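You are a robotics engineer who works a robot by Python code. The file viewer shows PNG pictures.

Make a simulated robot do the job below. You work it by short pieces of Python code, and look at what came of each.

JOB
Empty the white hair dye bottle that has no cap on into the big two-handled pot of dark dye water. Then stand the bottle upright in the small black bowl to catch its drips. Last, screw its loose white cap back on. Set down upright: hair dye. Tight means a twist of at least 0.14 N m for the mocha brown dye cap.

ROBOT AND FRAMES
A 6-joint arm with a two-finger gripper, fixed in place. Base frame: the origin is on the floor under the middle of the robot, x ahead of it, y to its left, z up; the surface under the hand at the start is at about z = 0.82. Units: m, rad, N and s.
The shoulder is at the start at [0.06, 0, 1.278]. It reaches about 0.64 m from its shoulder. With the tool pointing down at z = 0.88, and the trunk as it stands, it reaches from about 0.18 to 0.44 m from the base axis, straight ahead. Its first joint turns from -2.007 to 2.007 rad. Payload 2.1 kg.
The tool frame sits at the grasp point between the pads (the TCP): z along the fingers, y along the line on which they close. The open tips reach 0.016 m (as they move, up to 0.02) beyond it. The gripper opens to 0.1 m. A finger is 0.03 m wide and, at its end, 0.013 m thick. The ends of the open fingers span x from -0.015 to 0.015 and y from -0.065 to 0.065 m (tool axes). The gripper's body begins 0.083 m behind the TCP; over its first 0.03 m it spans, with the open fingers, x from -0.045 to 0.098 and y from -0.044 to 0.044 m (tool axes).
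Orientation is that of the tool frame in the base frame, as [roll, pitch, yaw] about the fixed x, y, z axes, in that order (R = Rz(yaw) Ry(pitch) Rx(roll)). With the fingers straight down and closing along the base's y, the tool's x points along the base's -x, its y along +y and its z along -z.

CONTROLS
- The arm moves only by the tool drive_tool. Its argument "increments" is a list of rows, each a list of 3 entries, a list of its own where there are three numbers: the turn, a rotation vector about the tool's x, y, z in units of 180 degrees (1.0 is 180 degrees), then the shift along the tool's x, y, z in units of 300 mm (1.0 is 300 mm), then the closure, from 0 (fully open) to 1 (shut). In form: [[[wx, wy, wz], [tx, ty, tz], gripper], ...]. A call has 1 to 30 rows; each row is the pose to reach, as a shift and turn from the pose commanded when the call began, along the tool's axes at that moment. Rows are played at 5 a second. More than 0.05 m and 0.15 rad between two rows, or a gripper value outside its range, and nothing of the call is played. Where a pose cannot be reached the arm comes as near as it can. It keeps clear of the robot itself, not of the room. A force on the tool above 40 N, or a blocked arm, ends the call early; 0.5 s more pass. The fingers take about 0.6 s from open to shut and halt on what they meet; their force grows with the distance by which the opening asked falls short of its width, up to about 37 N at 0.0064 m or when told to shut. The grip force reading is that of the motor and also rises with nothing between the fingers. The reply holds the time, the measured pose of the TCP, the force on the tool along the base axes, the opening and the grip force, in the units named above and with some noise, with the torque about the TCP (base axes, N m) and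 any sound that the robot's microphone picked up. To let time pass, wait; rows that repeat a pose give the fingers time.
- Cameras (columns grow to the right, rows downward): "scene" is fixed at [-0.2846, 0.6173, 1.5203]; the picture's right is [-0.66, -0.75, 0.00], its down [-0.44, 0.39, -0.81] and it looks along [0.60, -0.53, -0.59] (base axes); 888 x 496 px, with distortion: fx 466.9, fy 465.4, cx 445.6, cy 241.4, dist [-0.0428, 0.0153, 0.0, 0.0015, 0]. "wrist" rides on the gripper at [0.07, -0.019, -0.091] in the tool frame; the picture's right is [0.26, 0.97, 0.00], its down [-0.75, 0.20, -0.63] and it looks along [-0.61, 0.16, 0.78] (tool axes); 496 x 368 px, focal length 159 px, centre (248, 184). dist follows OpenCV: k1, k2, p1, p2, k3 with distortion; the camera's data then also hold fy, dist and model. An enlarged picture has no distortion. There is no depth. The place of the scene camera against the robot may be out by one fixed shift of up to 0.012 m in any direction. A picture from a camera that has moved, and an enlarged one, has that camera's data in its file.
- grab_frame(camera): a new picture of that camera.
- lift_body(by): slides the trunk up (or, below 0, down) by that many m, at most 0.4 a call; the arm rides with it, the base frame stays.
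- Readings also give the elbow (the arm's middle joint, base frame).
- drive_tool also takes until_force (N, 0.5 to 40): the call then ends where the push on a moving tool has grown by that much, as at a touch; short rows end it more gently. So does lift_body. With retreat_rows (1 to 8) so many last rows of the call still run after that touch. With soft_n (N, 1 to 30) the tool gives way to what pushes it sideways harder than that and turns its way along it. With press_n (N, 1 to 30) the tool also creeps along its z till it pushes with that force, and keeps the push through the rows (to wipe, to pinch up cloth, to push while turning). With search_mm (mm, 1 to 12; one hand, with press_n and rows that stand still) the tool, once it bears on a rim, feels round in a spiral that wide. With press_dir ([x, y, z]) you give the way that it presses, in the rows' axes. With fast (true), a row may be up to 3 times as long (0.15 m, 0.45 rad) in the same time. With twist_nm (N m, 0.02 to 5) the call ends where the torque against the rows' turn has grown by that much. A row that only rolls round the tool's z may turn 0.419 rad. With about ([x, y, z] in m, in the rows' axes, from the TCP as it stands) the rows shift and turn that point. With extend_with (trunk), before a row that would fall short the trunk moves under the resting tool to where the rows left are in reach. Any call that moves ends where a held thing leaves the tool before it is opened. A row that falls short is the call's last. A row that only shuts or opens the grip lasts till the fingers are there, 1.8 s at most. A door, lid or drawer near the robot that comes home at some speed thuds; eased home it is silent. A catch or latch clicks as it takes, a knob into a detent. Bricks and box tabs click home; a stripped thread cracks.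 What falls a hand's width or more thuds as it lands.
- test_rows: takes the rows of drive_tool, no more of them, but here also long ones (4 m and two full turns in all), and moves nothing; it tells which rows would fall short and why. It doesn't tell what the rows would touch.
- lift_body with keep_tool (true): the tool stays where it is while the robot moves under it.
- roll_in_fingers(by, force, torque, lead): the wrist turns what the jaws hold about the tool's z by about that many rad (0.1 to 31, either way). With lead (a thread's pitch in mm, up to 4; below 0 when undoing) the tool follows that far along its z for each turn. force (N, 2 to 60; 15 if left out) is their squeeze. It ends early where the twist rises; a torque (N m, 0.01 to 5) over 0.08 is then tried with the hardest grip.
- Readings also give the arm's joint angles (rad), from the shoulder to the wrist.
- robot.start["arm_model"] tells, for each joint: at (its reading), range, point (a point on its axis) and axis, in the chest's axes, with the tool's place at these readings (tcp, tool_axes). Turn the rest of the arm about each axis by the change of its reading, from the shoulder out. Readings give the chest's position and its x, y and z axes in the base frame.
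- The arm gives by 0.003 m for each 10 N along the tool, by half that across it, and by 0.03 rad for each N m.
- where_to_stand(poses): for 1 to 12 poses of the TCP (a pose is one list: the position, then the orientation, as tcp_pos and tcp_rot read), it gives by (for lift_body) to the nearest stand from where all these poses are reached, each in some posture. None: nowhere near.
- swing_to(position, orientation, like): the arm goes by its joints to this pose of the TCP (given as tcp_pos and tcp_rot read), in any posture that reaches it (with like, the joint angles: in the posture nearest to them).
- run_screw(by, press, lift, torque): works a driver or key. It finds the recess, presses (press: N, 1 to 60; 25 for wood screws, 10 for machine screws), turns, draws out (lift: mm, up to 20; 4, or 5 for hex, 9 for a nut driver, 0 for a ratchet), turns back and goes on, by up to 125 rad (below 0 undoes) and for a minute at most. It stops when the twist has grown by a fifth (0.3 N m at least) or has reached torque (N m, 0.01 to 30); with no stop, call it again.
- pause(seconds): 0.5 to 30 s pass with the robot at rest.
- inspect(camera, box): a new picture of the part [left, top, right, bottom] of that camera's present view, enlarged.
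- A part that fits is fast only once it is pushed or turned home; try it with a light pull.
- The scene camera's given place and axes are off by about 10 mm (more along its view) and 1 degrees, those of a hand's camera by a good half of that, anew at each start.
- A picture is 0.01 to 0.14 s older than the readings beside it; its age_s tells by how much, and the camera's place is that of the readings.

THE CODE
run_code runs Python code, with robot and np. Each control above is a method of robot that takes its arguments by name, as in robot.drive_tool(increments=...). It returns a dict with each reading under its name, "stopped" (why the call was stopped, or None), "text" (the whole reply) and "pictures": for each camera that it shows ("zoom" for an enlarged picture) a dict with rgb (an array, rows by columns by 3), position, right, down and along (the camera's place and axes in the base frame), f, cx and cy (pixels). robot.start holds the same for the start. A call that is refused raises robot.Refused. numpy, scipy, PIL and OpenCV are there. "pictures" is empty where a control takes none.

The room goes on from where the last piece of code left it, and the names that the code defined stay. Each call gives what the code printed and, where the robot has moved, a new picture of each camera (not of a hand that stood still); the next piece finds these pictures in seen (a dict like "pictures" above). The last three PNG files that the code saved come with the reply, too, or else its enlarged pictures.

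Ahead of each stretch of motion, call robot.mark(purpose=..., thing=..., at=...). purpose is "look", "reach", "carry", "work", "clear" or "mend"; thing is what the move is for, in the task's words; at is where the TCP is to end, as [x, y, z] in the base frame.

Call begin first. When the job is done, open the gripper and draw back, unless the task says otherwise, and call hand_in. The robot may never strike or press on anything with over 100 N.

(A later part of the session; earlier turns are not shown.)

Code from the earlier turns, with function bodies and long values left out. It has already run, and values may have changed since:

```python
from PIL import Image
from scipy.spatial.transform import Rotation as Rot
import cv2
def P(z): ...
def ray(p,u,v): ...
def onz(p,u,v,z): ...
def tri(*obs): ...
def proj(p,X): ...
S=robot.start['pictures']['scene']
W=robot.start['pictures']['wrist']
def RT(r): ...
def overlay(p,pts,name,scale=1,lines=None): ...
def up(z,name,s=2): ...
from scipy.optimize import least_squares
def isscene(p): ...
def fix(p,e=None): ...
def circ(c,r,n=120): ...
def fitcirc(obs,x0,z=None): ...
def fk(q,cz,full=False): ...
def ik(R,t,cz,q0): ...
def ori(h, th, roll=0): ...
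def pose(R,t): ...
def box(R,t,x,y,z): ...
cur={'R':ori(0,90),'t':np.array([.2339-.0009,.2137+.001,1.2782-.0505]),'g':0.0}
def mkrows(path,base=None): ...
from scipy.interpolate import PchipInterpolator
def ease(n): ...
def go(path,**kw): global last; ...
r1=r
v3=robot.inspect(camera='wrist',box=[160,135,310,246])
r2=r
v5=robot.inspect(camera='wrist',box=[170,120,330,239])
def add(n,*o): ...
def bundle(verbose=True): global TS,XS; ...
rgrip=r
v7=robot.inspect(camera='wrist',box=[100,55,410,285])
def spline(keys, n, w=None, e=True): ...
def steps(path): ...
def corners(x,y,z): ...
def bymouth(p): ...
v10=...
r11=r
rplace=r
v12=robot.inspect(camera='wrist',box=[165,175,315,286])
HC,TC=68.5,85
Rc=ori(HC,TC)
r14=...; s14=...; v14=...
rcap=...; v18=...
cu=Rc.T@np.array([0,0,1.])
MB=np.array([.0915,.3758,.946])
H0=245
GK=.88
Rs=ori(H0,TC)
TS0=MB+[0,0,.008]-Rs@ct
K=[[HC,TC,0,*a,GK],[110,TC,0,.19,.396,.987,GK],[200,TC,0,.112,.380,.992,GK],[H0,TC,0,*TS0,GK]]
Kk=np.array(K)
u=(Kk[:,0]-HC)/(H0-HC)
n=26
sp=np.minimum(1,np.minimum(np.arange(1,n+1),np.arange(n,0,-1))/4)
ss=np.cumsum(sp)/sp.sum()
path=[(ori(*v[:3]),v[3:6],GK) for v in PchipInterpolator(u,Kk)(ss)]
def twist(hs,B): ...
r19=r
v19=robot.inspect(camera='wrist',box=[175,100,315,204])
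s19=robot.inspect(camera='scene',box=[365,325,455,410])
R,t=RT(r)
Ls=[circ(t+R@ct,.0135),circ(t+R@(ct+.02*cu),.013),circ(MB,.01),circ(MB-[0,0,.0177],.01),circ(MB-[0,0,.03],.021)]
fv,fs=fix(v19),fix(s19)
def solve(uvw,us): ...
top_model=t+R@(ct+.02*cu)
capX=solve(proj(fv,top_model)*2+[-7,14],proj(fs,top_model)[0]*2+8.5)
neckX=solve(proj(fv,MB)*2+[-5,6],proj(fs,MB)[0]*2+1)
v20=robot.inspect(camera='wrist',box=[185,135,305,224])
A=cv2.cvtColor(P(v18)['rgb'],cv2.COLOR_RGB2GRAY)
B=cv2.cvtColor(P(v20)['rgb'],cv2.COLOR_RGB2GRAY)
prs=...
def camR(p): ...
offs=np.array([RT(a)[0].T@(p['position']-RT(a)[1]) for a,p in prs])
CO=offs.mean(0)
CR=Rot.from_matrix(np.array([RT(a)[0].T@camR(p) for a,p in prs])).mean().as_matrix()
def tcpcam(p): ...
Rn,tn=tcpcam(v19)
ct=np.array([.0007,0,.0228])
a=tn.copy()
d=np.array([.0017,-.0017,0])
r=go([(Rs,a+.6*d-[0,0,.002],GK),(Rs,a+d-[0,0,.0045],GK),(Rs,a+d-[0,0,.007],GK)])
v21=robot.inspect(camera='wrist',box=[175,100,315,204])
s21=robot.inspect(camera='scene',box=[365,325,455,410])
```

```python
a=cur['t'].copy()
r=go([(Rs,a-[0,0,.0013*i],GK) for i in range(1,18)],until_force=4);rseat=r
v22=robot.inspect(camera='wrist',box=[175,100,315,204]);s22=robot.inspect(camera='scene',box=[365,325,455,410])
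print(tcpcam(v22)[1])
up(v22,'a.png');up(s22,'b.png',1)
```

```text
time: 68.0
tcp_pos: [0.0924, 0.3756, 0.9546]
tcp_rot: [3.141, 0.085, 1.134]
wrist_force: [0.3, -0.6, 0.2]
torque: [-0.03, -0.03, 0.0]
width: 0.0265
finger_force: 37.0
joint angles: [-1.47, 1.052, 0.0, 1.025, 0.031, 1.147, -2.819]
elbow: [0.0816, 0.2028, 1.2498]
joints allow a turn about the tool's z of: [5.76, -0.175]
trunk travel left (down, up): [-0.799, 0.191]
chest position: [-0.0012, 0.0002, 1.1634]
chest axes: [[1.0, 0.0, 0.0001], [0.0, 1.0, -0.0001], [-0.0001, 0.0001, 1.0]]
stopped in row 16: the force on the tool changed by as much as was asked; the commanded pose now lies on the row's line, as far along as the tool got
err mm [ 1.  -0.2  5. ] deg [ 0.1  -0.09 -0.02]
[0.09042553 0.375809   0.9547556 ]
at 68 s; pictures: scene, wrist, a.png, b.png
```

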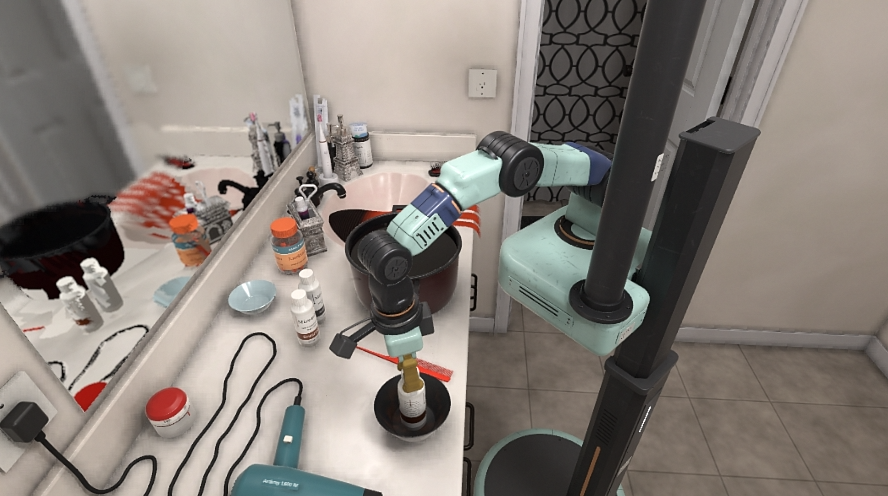

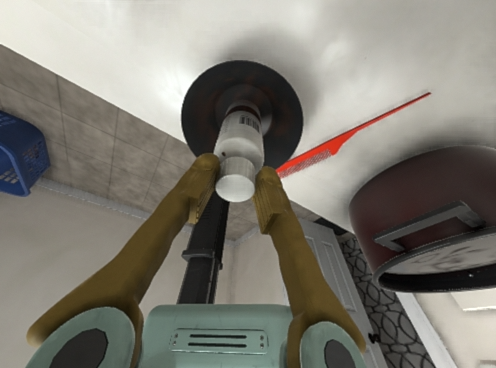

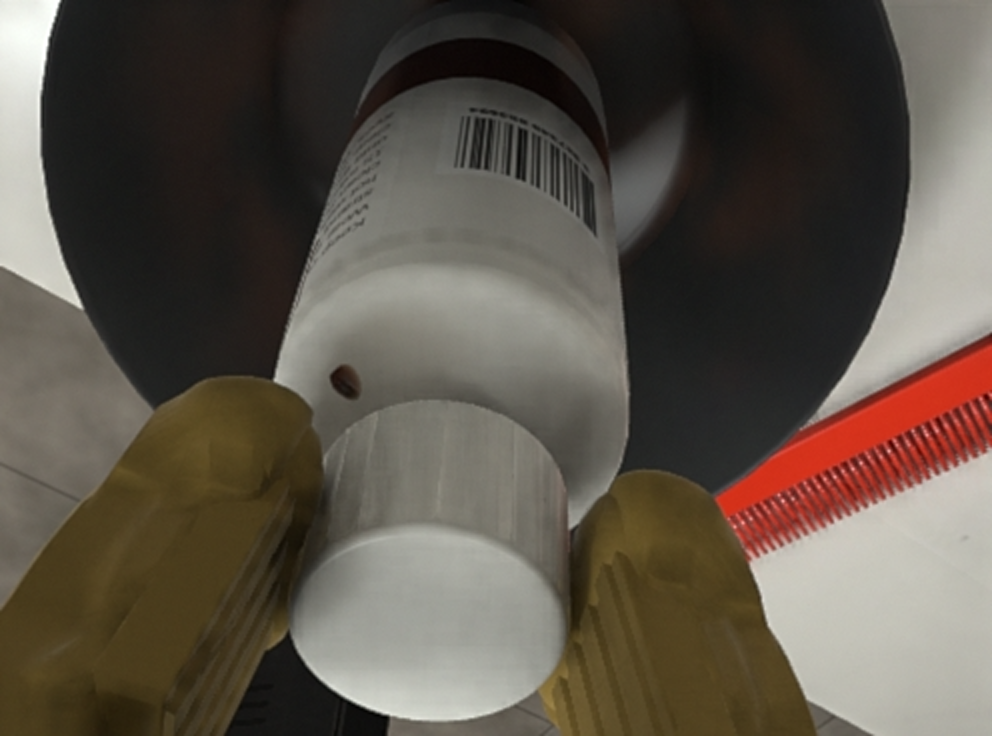

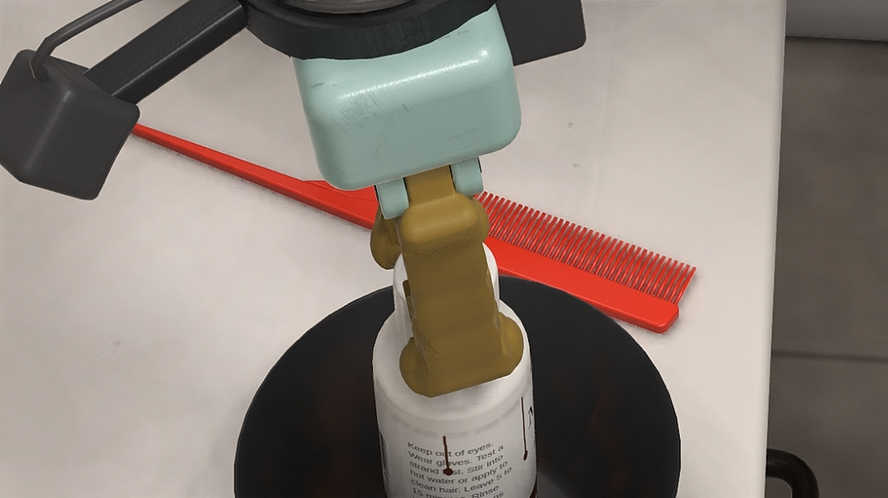

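```python
def turn(total,n,**kw):
    rows=[]
    for i in range(1,n+1):
        rv=-cu*total*i/n;Rr=Rot.from_rotvec(rv).as_matrix()
        rows.append([(rv/np.pi).tolist(),((ct-Rr@ct)/.3).tolist(),GK])
    r=robot.drive_tool(increments=rows,press_dir=(-cu).tolist(),**kw);print(r['text']);return r
robot.mark(purpose='work',thing='screw the white cap onto the hair dye bottle',at=[.0915,.3758,.951])
r=turn(2.9,20,press_n=16,twist_nm=.2);rt1=r
v23=robot.inspect(camera='wrist',box=[175,100,315,204]);s23=robot.inspect(camera='scene',box=[360,335,460,445])
print(tcpcam(v23)[1])
up(v23,'a.png');up(s23,'b.png',2)
```

```text
time: 72.5
tcp_pos: [0.0913, 0.3735, 0.9538]
tcp_rot: [3.141, 0.094, -1.764]
wrist_force: [0.0, -1.0, 14.3]
torque: [-0.11, 0.04, 0.01]
width: 0.0265
finger_force: 36.7
joint angles: [-1.494, 0.862, 0.0, 1.436, -0.014, 0.75, 0.126]
elbow: [0.0708, 0.1843, 1.2837]
joints allow a turn about the tool's z of: [2.793, -3.142]
trunk travel left (down, up): [-0.799, 0.191]
chest position: [0.0003, -0.0013, 1.1643]
chest axes: [[1.0, 0.0, 0.0005], [0.0, 1.0, 0.0016], [-0.0005, -0.0016, 1.0]]
[0.08997108 0.37526238 0.95187249]
at 72 s; pictures: scene, wrist, a.png, b.png
```

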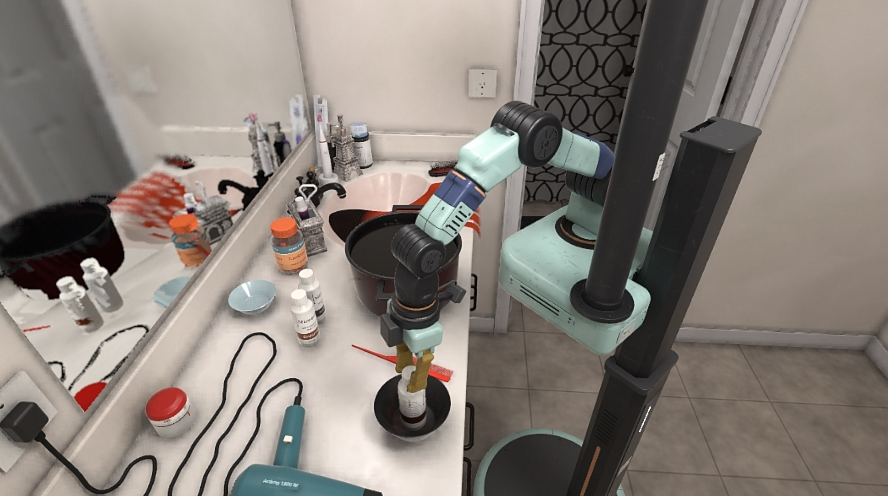

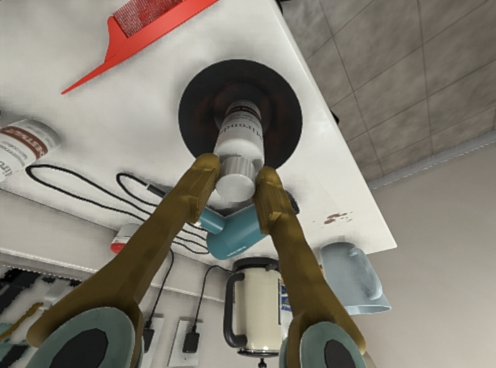

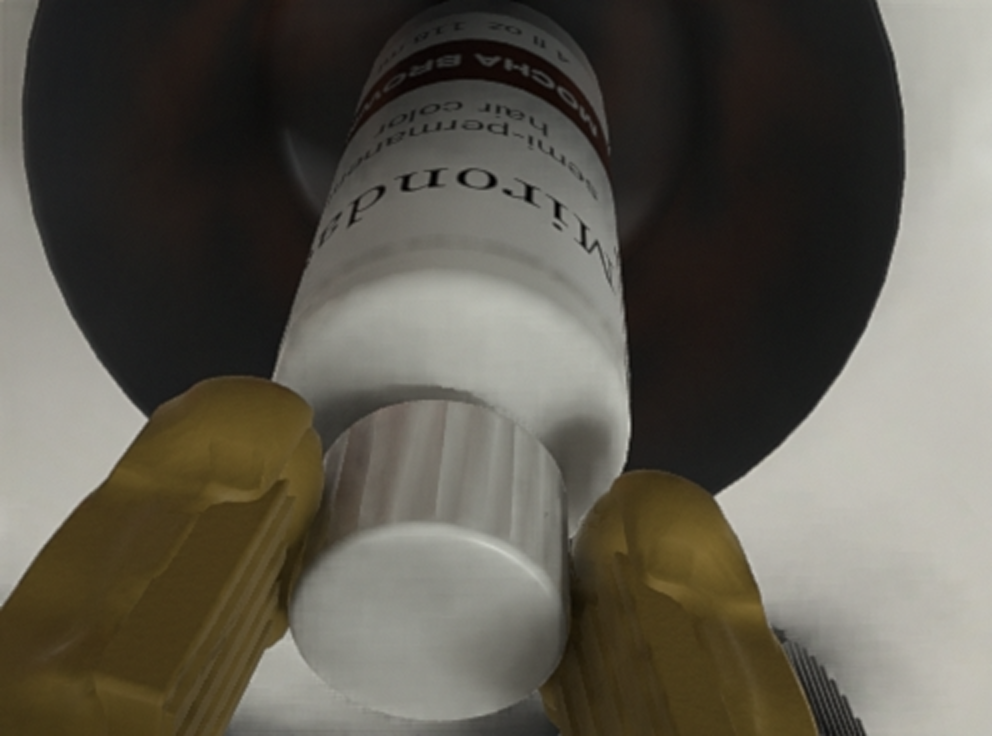

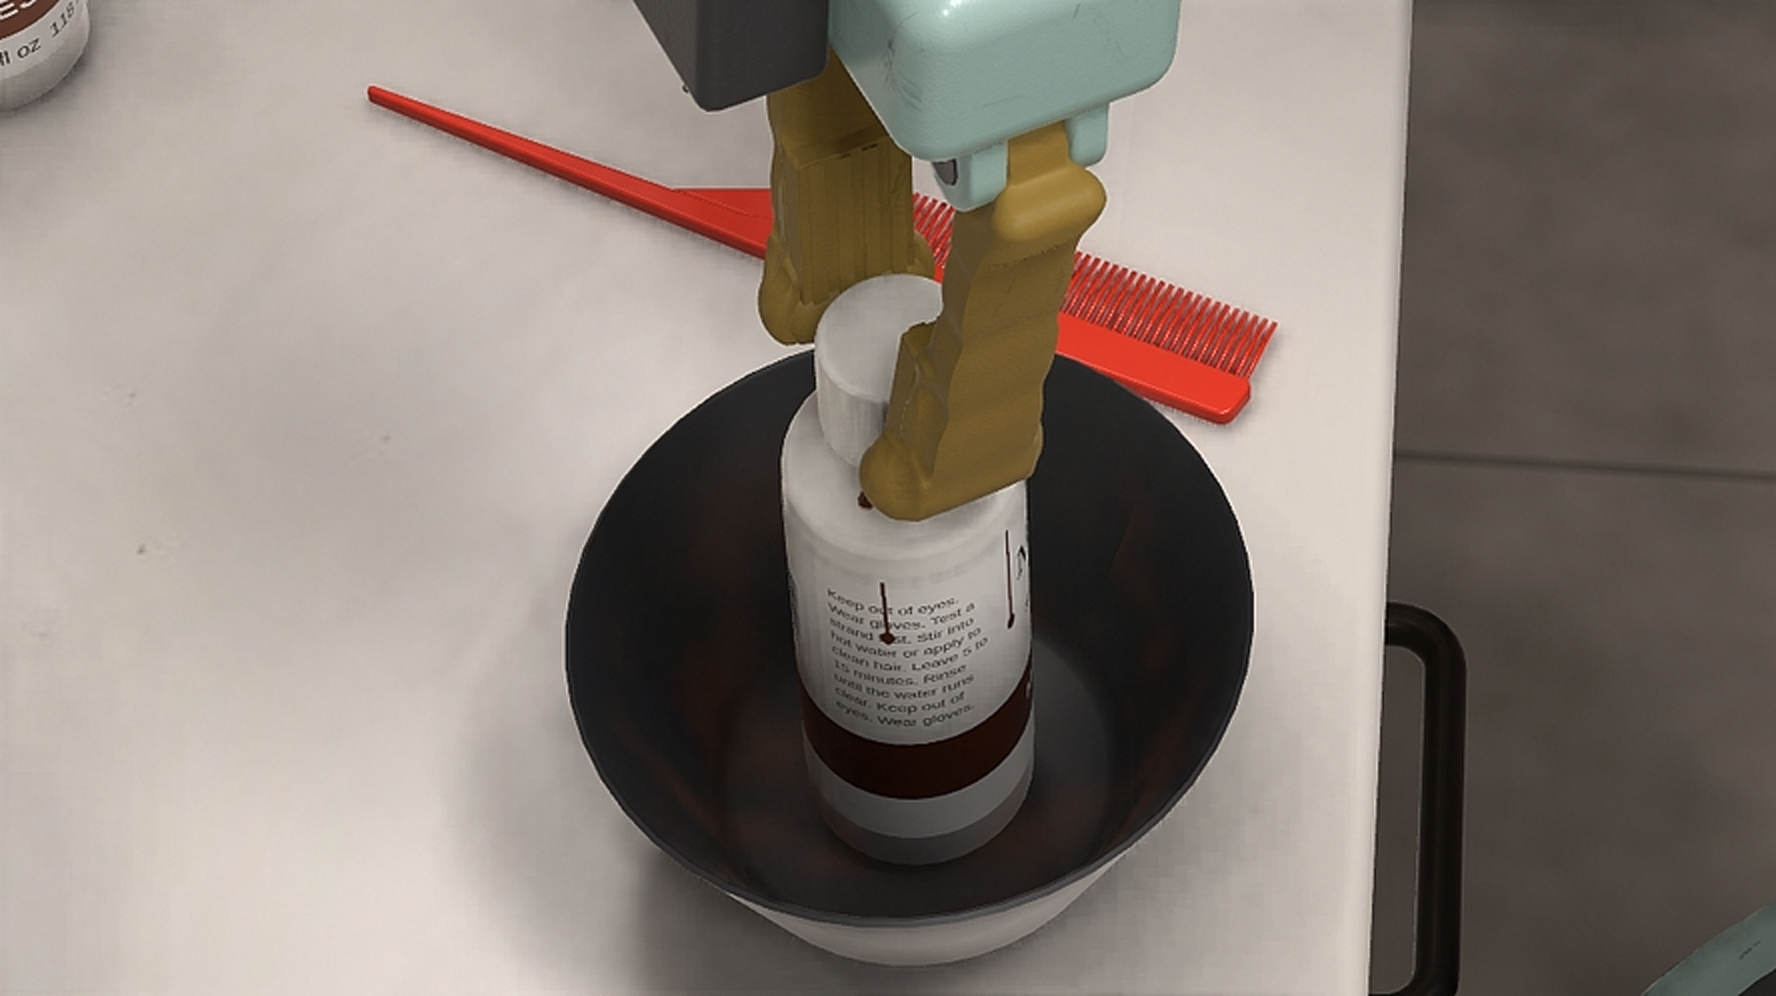

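```python
r=turn(2.75,30,press_n=25,twist_nm=.2);rt2=r
v24=robot.inspect(camera='wrist',box=[175,100,315,204]);s24=robot.inspect(camera='scene',box=[360,335,460,445])
print(tcpcam(v24)[1])
up(v24,'a.png');up(s24,'b.png',2)
```

```text
time: 81.1
tcp_pos: [0.0903, 0.3755, 0.9518]
tcp_rot: [3.14, 0.079, 1.781]
wrist_force: [-0.7, -1.3, 27.1]
torque: [-0.13, 0.09, 0.16]
width: 0.0265
finger_force: 37.1
joint angles: [-1.501, 1.072, 0.0, 1.009, -0.024, 1.141, 2.873]
elbow: [0.0725, 0.2055, 1.2415]
joints allow a turn about the tool's z of: [0.0, -5.76]
trunk travel left (down, up): [-0.799, 0.191]
chest position: [-0.0011, -0.0031, 1.1627]
chest axes: [[1.0, 0.0, 0.0009], [-0.0001, 1.0, 0.0029], [-0.0009, -0.0029, 1.0]]
[0.08908268 0.37478559 0.95079869]
at 81 s; pictures: scene, wrist, a.png, b.png
```

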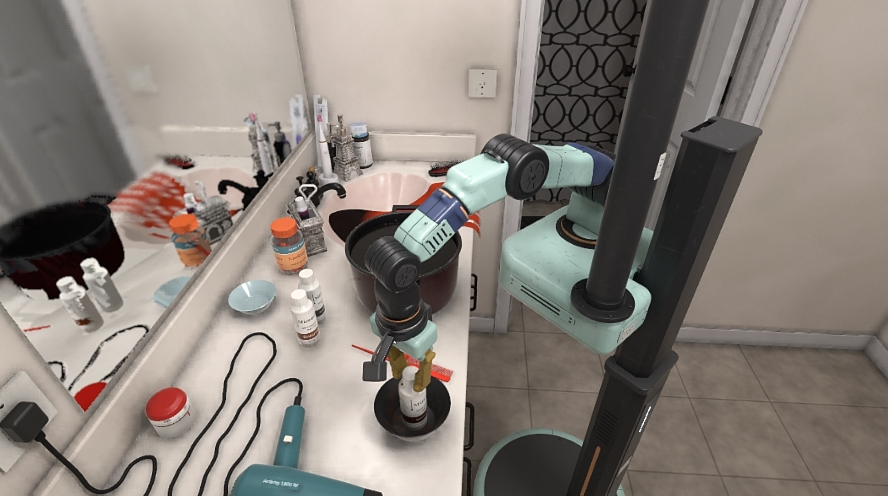

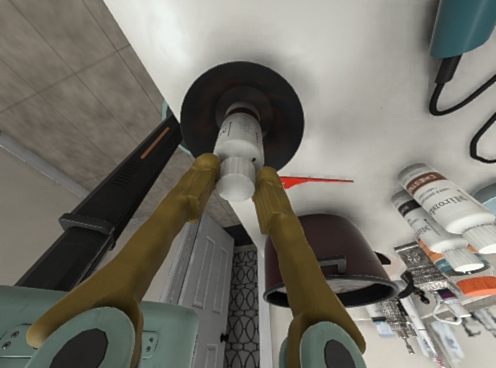

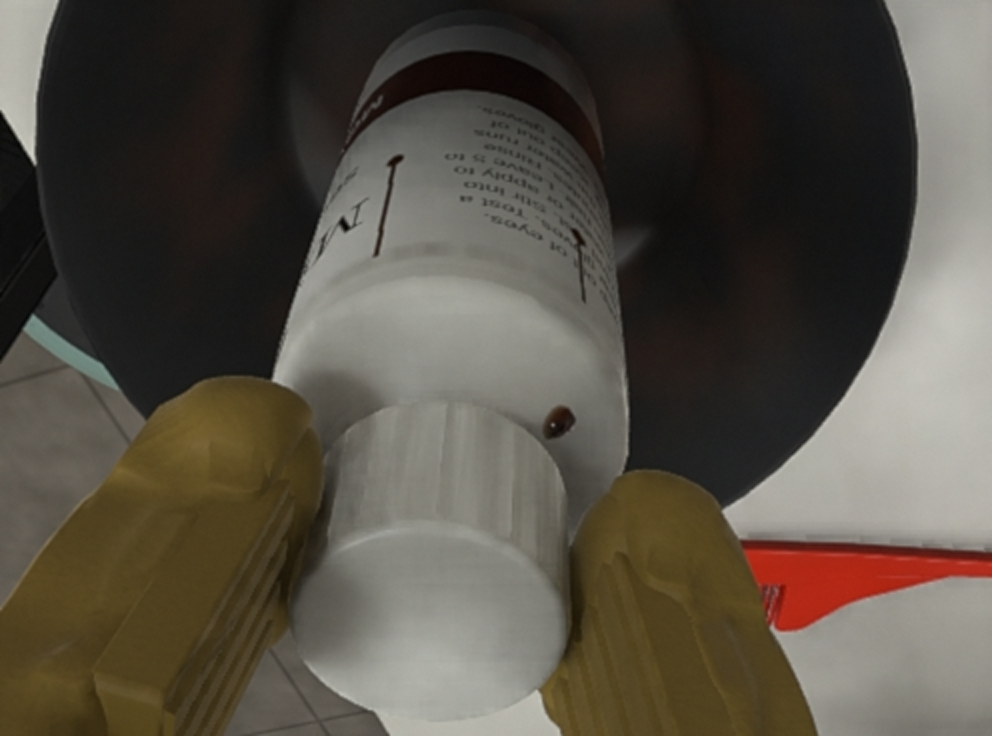

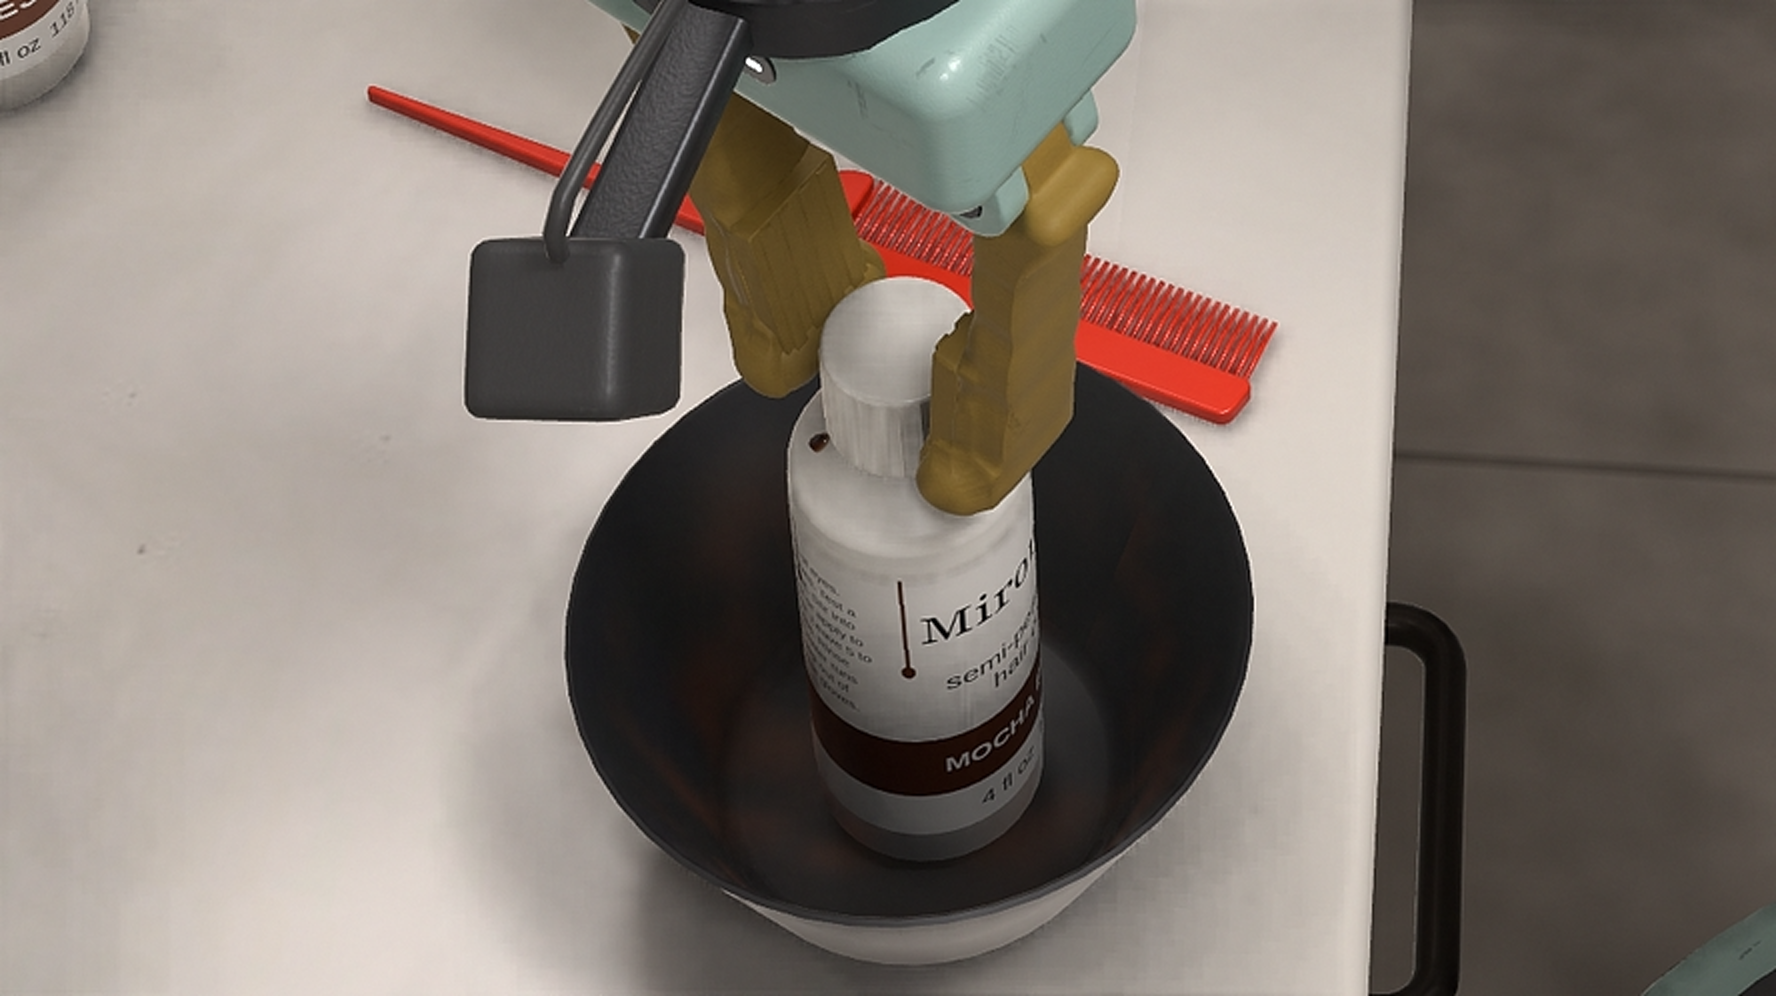

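```python
def meas(n=10):
    rs=[robot.pause(seconds=.5) for i in range(n)]
    T=np.array([x['torque'] for x in rs]);print('Tz',T[:,2],'mean',T.mean(0).round(3),'se',(T[:,2].std(ddof=1)/n**.5).round(4),'F',np.mean([x['mean force'] for x in rs],0).round(1),'pos',np.mean([x['tcp_pos'] for x in rs],0).round(4));return rs
rs=meas(10)
```

```text
Tz [ 0.01  0.02  0.    0.   -0.02  0.02 -0.01  0.02 -0.03  0.03] mean [-0.041  0.044  0.004] se 0.0062 F [-0.4 -0.5 26.1] pos [0.0906 0.3755 0.9518]
at 86 s; pictures: scene, wrist
```

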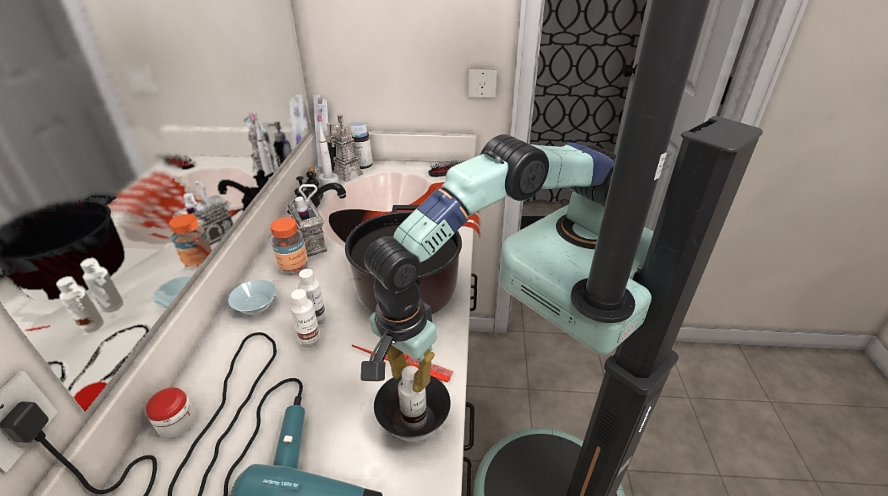

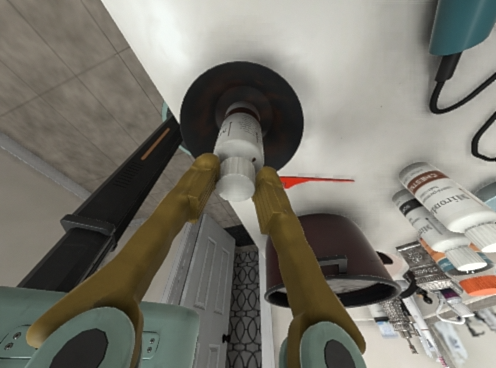

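```python
def row(ang,dn):
    rv=-cu*ang;Rr=Rot.from_rotvec(rv).as_matrix()
    return [(rv/np.pi).tolist(),((ct-Rr@ct-cu*dn)/.3).tolist(),GK]
for ang in (.08,.1,.12,.14): print(ang,robot.test_rows(increments=[row(ang,.0025)])['text'])
r=robot.drive_tool(increments=[row(0,.0012),row(0,.0024)]);print(r['text'])
```

```text
0.08 every row is in reach
0.1 every row is in reach
0.12 every row is in reach
0.14 every row is in reach
time: 87.0
tcp_pos: [0.0904, 0.3755, 0.9517]
tcp_rot: [3.139, 0.081, 1.764]
wrist_force: [-0.4, -0.6, 30.9]
torque: [0.04, 0.01, 0.02]
width: 0.0265
finger_force: 37.0
joint angles: [-1.503, 1.077, 0.0, 1.002, -0.026, 1.143, 2.89]
elbow: [0.0721, 0.2087, 1.2403]
joints allow a turn about the tool's z of: [0.0, -5.76]
trunk travel left (down, up): [-0.799, 0.191]
chest position: [-0.0007, -0.0032, 1.1636]
chest axes: [[1.0, -0.0001, 0.0009], [0.0, 1.0, 0.0037], [-0.0009, -0.0037, 1.0]]
at 87 s; pictures: scene, wrist
```

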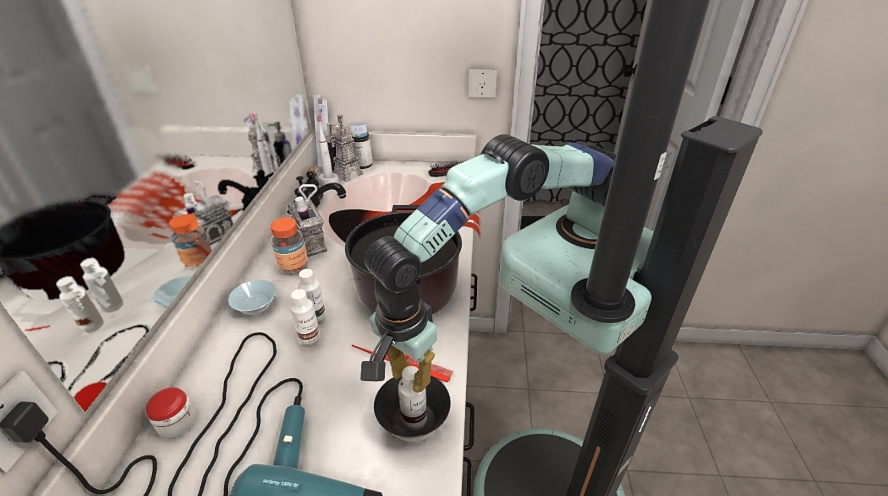

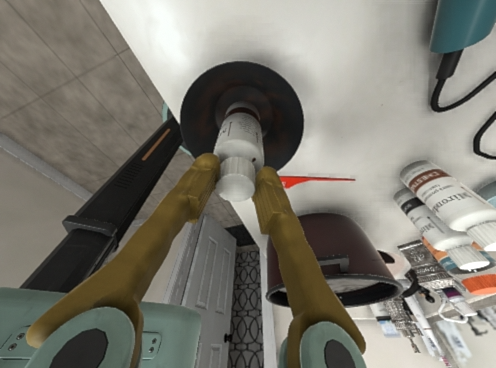

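```python
v25=robot.inspect(camera='wrist',box=[175,100,315,204])
r=robot.drive_tool(increments=[row(0,.0017),row(.105,.0017)],twist_nm=.19);print(r['text'])
v26=robot.inspect(camera='wrist',box=[175,100,315,204])
def cmp(a,b,name):
    A=cv2.cvtColor(P(a)['rgb'],cv2.COLOR_RGB2GRAY);B=cv2.cvtColor(P(b)['rgb'],cv2.COLOR_RGB2GRAY)
    Image.fromarray(cv2.resize(np.dstack([A,B,B]),None,fx=3,fy=3,interpolation=cv2.INTER_CUBIC)).save(name)
cmp(v25,v26,'a.png');up(v26,'b.png')
```

```text
time: 88.0
tcp_pos: [0.0917, 0.3785, 0.9514]
tcp_rot: [-3.138, 0.081, 1.686]
wrist_force: [-0.2, 0.4, 7.6]
torque: [-0.11, -0.06, -0.03]
width: 0.0265
finger_force: 36.7
joint angles: [-1.496, 1.072, 0.0, 0.997, -0.014, 1.154, 2.96]
elbow: [0.0738, 0.2059, 1.2432]
joints allow a turn about the tool's z of: [0.0, -5.934]
trunk travel left (down, up): [-0.799, 0.191]
chest position: [-0.0007, 0.0008, 1.1625]
chest axes: [[1.0, 0.0, 0.0], [0.0, 1.0, -0.0008], [0.0, 0.0008, 1.0]]
stopped in row 2: the torque grew by the amount asked; the commanded pose is now the measured one
at 88 s; pictures: scene, wrist, a.png, b.png
```

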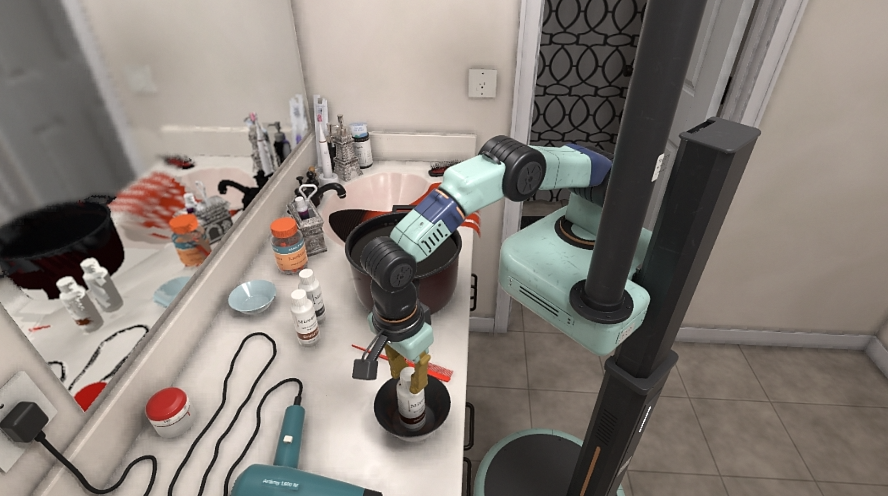

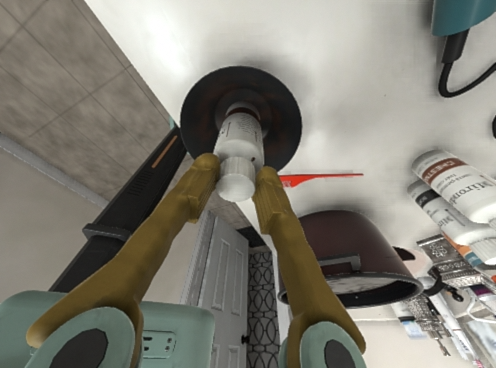

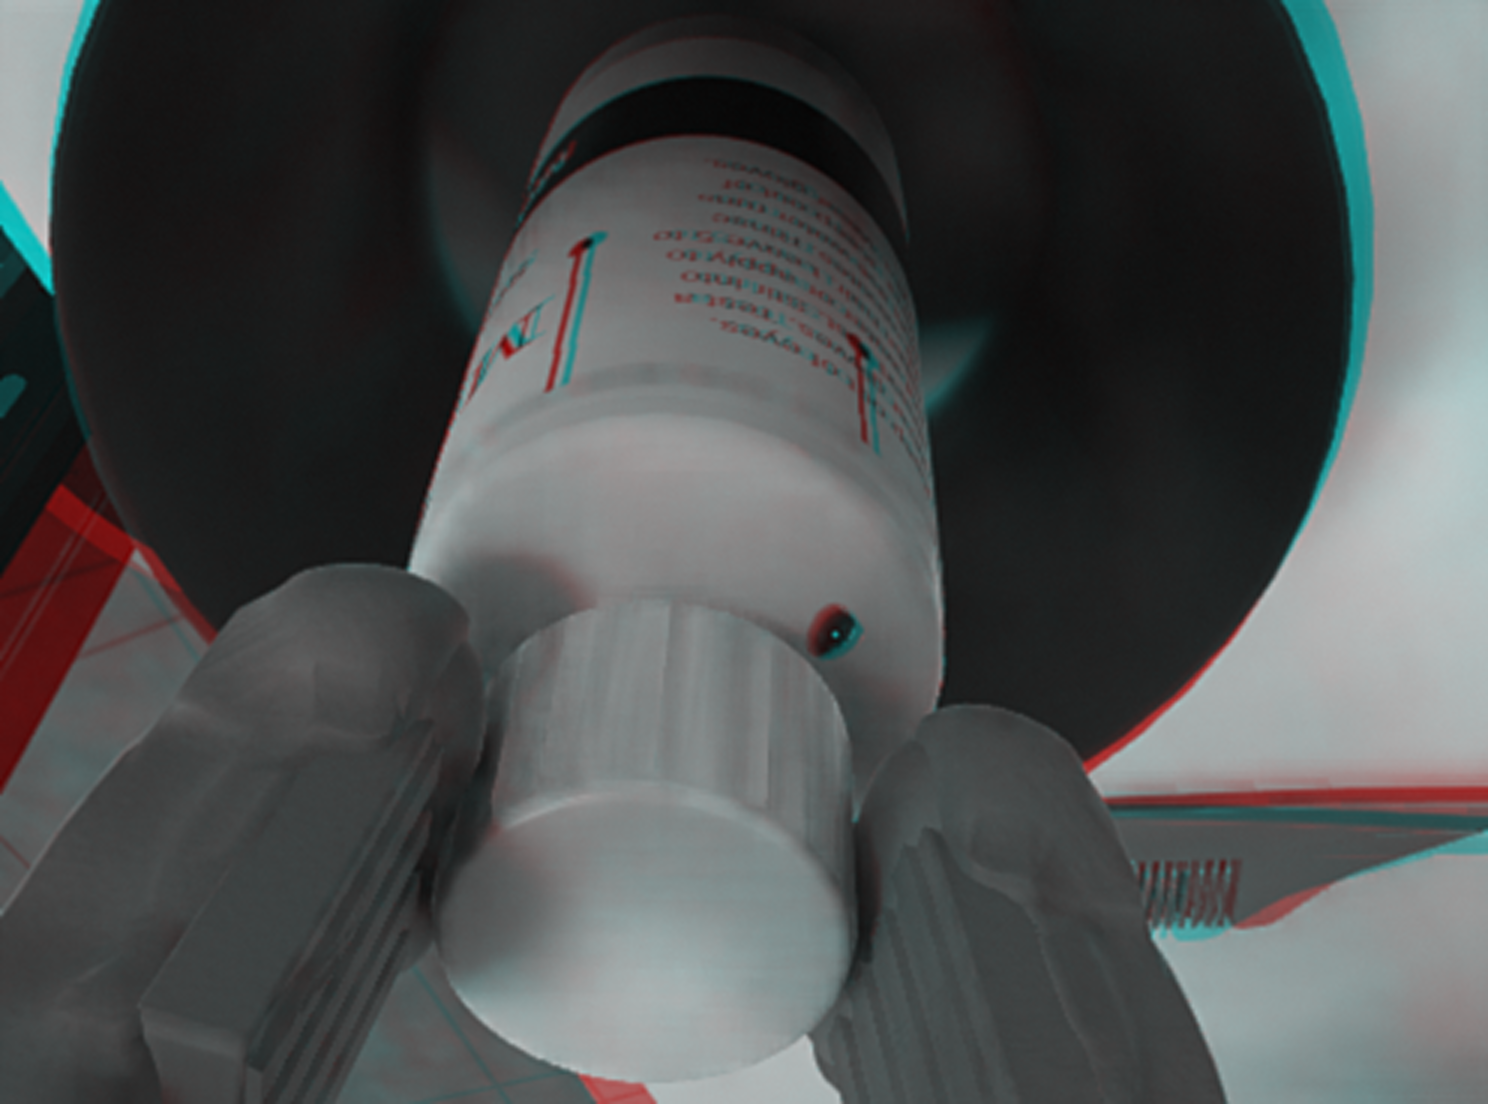

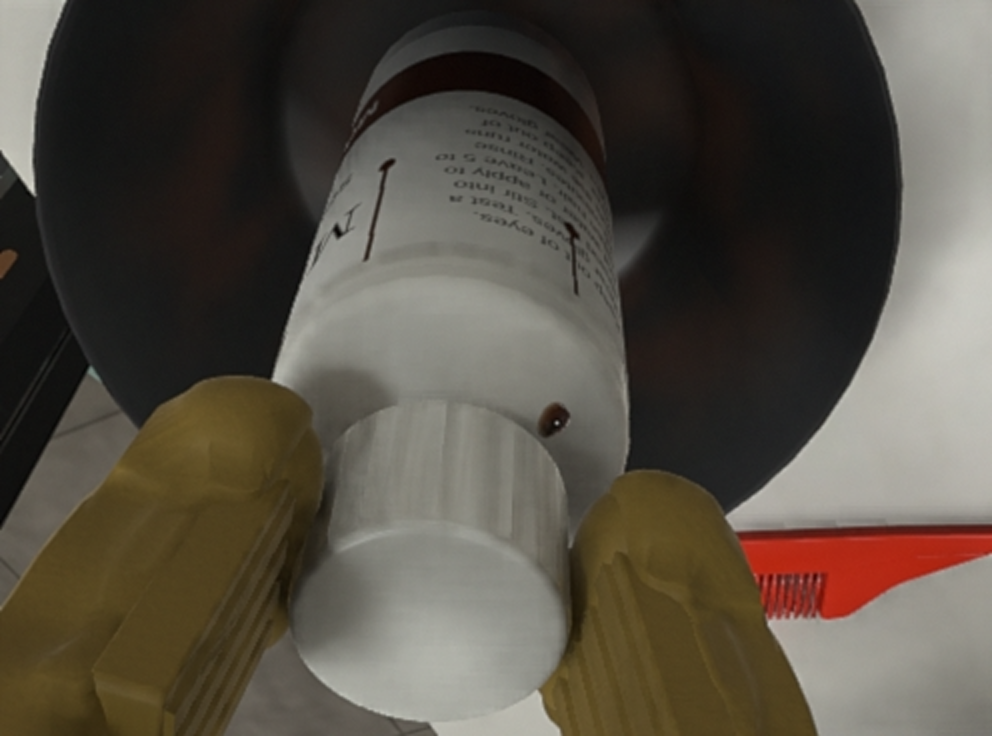

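```python
R,t=RT(r);cur.update(R=R,t=t.copy())
robot.mark(purpose='clear',thing='capped hair dye bottle',at=(t+[0,0,.12]).tolist())
up_=np.array([0,0,1.])
path=[(R,t+.0018*up_,GK),(R,t+.002*up_,.72),(R,t+.002*up_,.55)]+[(R,t+(.002+.118*s)*up_,.55*(1-s)) for s in ease(10)]
print(robot.test_rows(increments=mkrows(path))['text'])
r=go(path)
s27=robot.inspect(camera='scene',box=[360,345,460,445]);up(s27,'a.png',1)
v27=robot.inspect(camera='wrist',box=[185,45,305,145]);up(v27,'b.png')
fin=robot.grab_frame(camera='scene')['pictures']['scene']
A=cv2.cvtColor(S['rgb'],cv2.COLOR_RGB2GRAY);B=cv2.cvtColor(fin['rgb'],cv2.COLOR_RGB2GRAY)
Image.fromarray(cv2.resize(np.dstack([A,B,B])[90:,120:520],None,fx=3,fy=3,interpolation=cv2.INTER_CUBIC)).save('c.png')
```

```text
every row is in reach
time: 91.5
tcp_pos: [0.0925, 0.3779, 1.0705]
tcp_rot: [-3.141, 0.074, 1.683]
wrist_force: [-0.4, -0.4, 0.5]
torque: [0.0, -0.01, 0.01]
width: 0.0987
finger_force: 0.2
joint angles: [-1.494, 0.923, 0.0, 0.703, -0.014, 1.587, 2.953]
elbow: [0.0761, 0.1913, 1.2708]
joints allow a turn about the tool's z of: [0.0, -5.934]
trunk travel left (down, up): [-0.799, 0.191]
chest position: [-0.0007, 0.0004, 1.163]
chest axes: [[1.0, 0.0, 0.0], [0.0, 1.0, -0.0004], [0.0, 0.0004, 1.0]]
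err mm [ 0.8 -0.6 -0.9] deg [ 0.42 -0.12 -0.16]
at 92 s; pictures: scene, wrist, a.png, b.png, c.png
```

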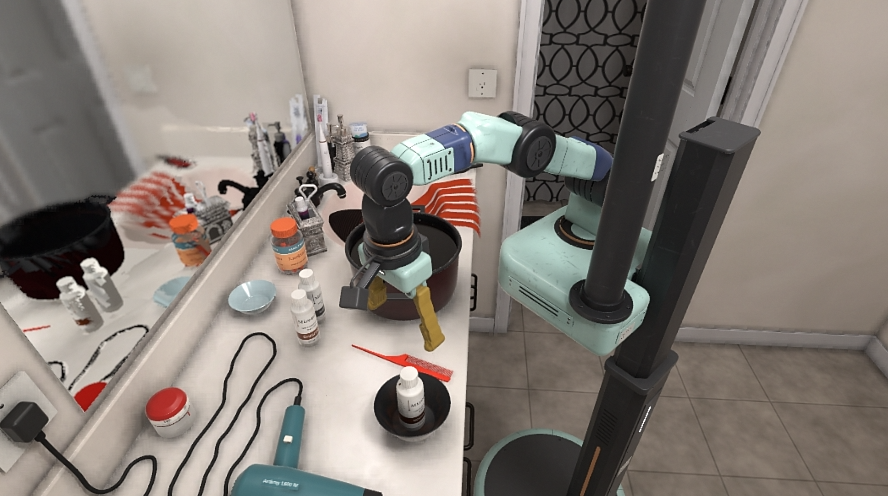

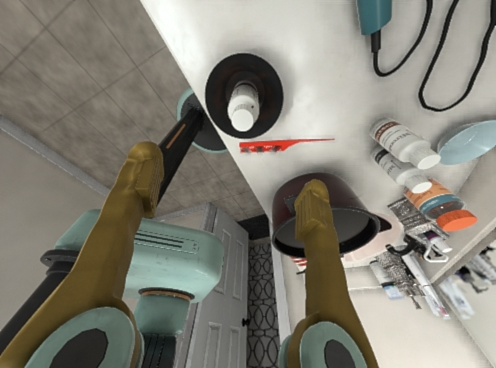

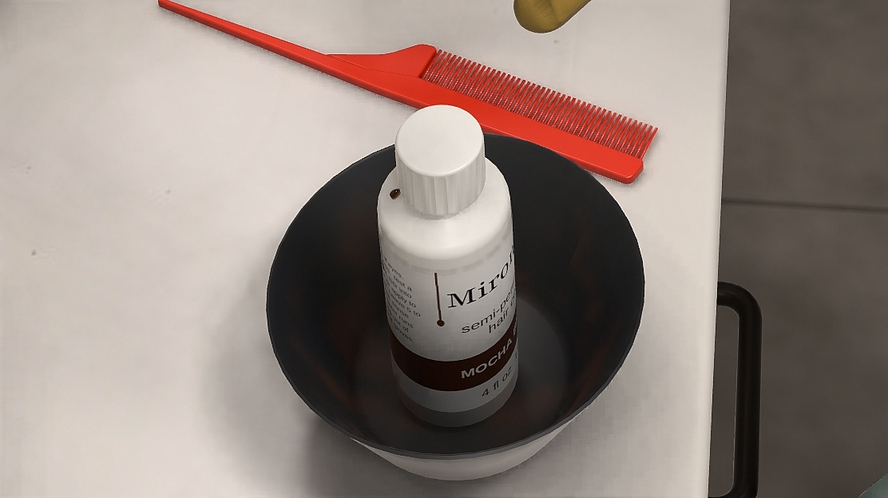

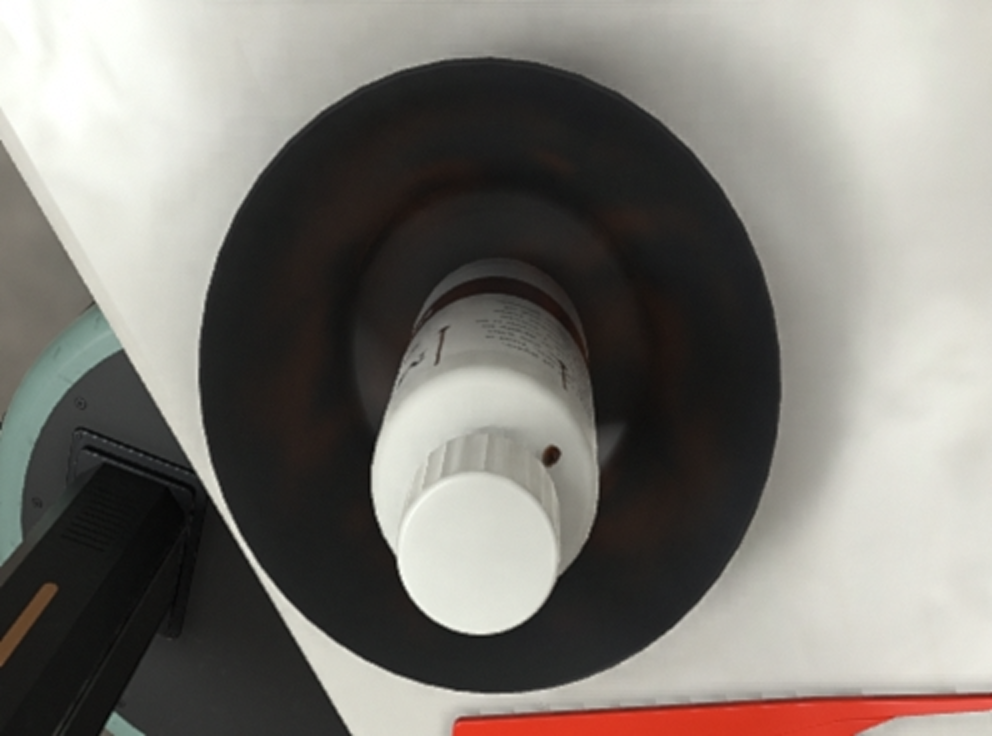

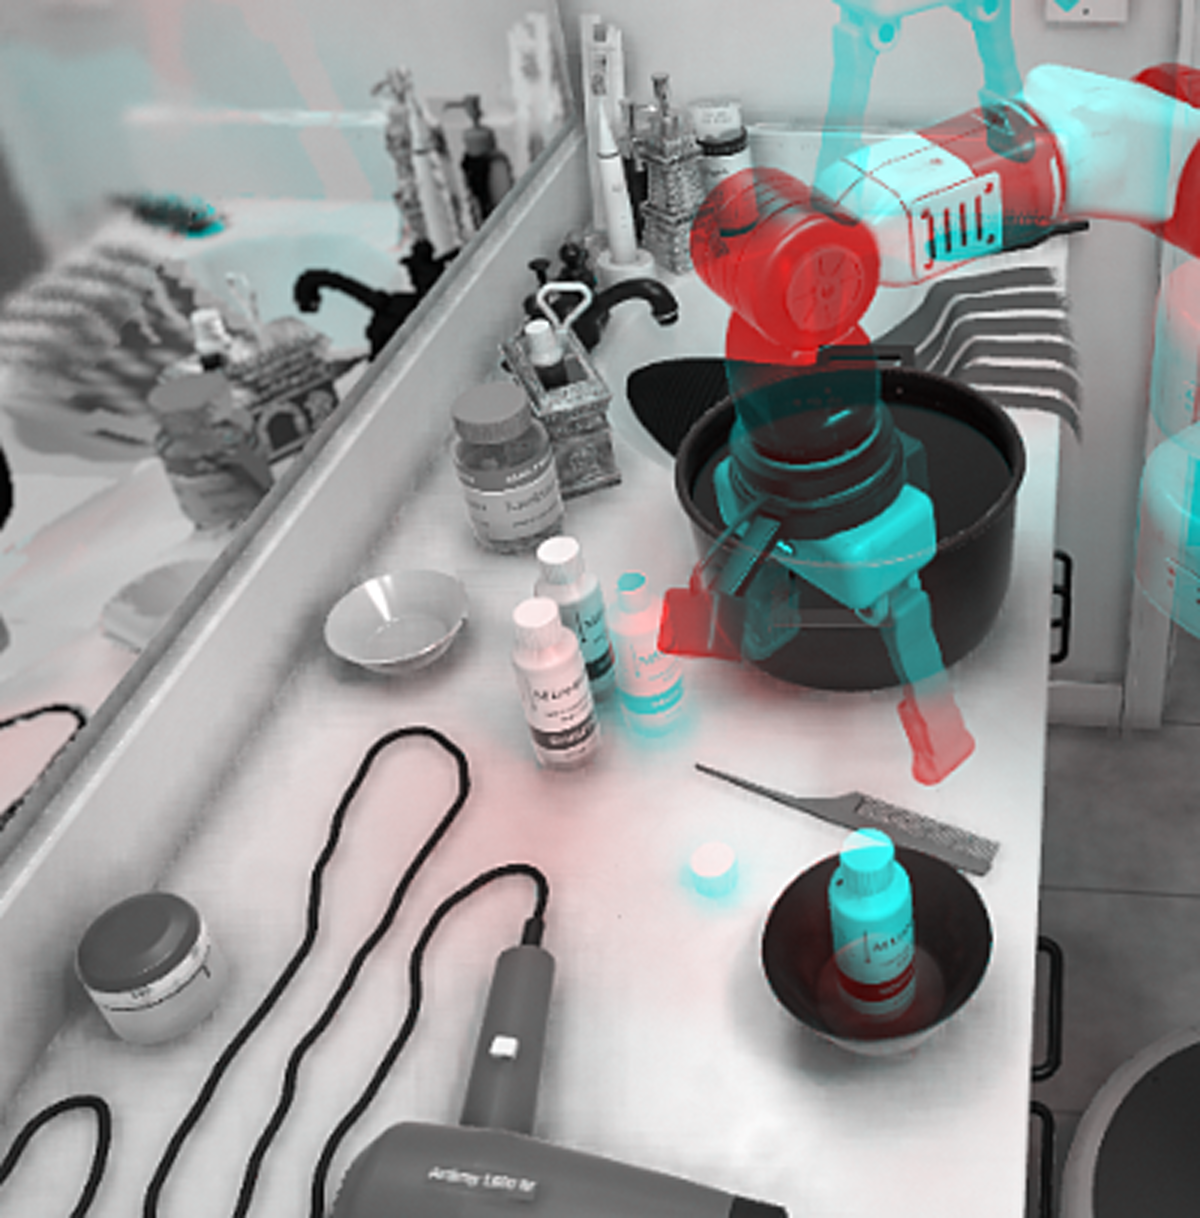

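```python
s28=robot.inspect(camera='scene',box=[315,325,465,440])
f=lambda z:np.clip(P(z)['rgb'][170:,360:720].astype(float)*3.5,0,255).astype(np.uint8)
Image.fromarray(cv2.resize(np.hstack([f(s14),f(s28)]),None,fx=2,fy=2,interpolation=cv2.INTER_CUBIC)).save('a.png')
print('cap top',tri((fix(s27),440,141),(fix(v27),478/2,552/2)),'expected z when home',XS['chestnut'][2]+.004)
```

```text
cap top (array([0.0904, 0.3778, 0.9504]), [np.float64(0.0005), np.float64(0.0005)]) expected z when home 0.948685661127682
at 92 s; pictures: a.png
```

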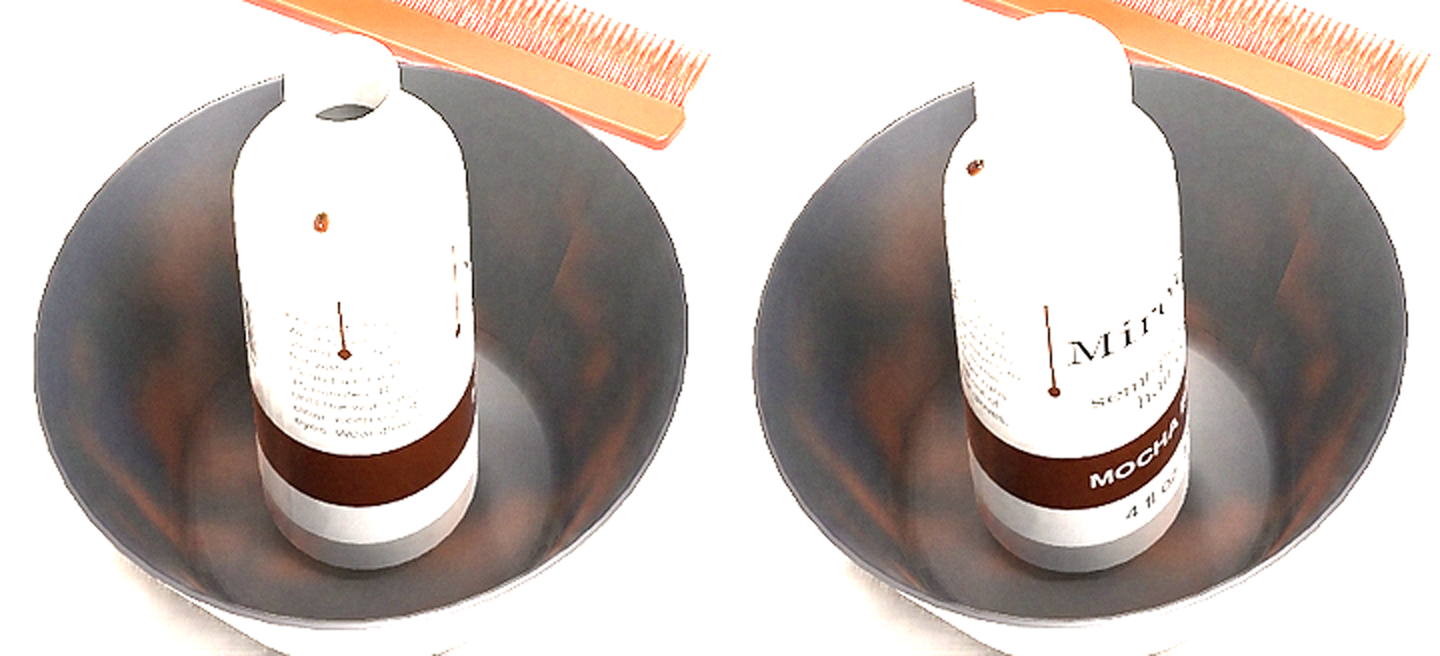

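Request:
hand_in()

```text
Handed in.
```

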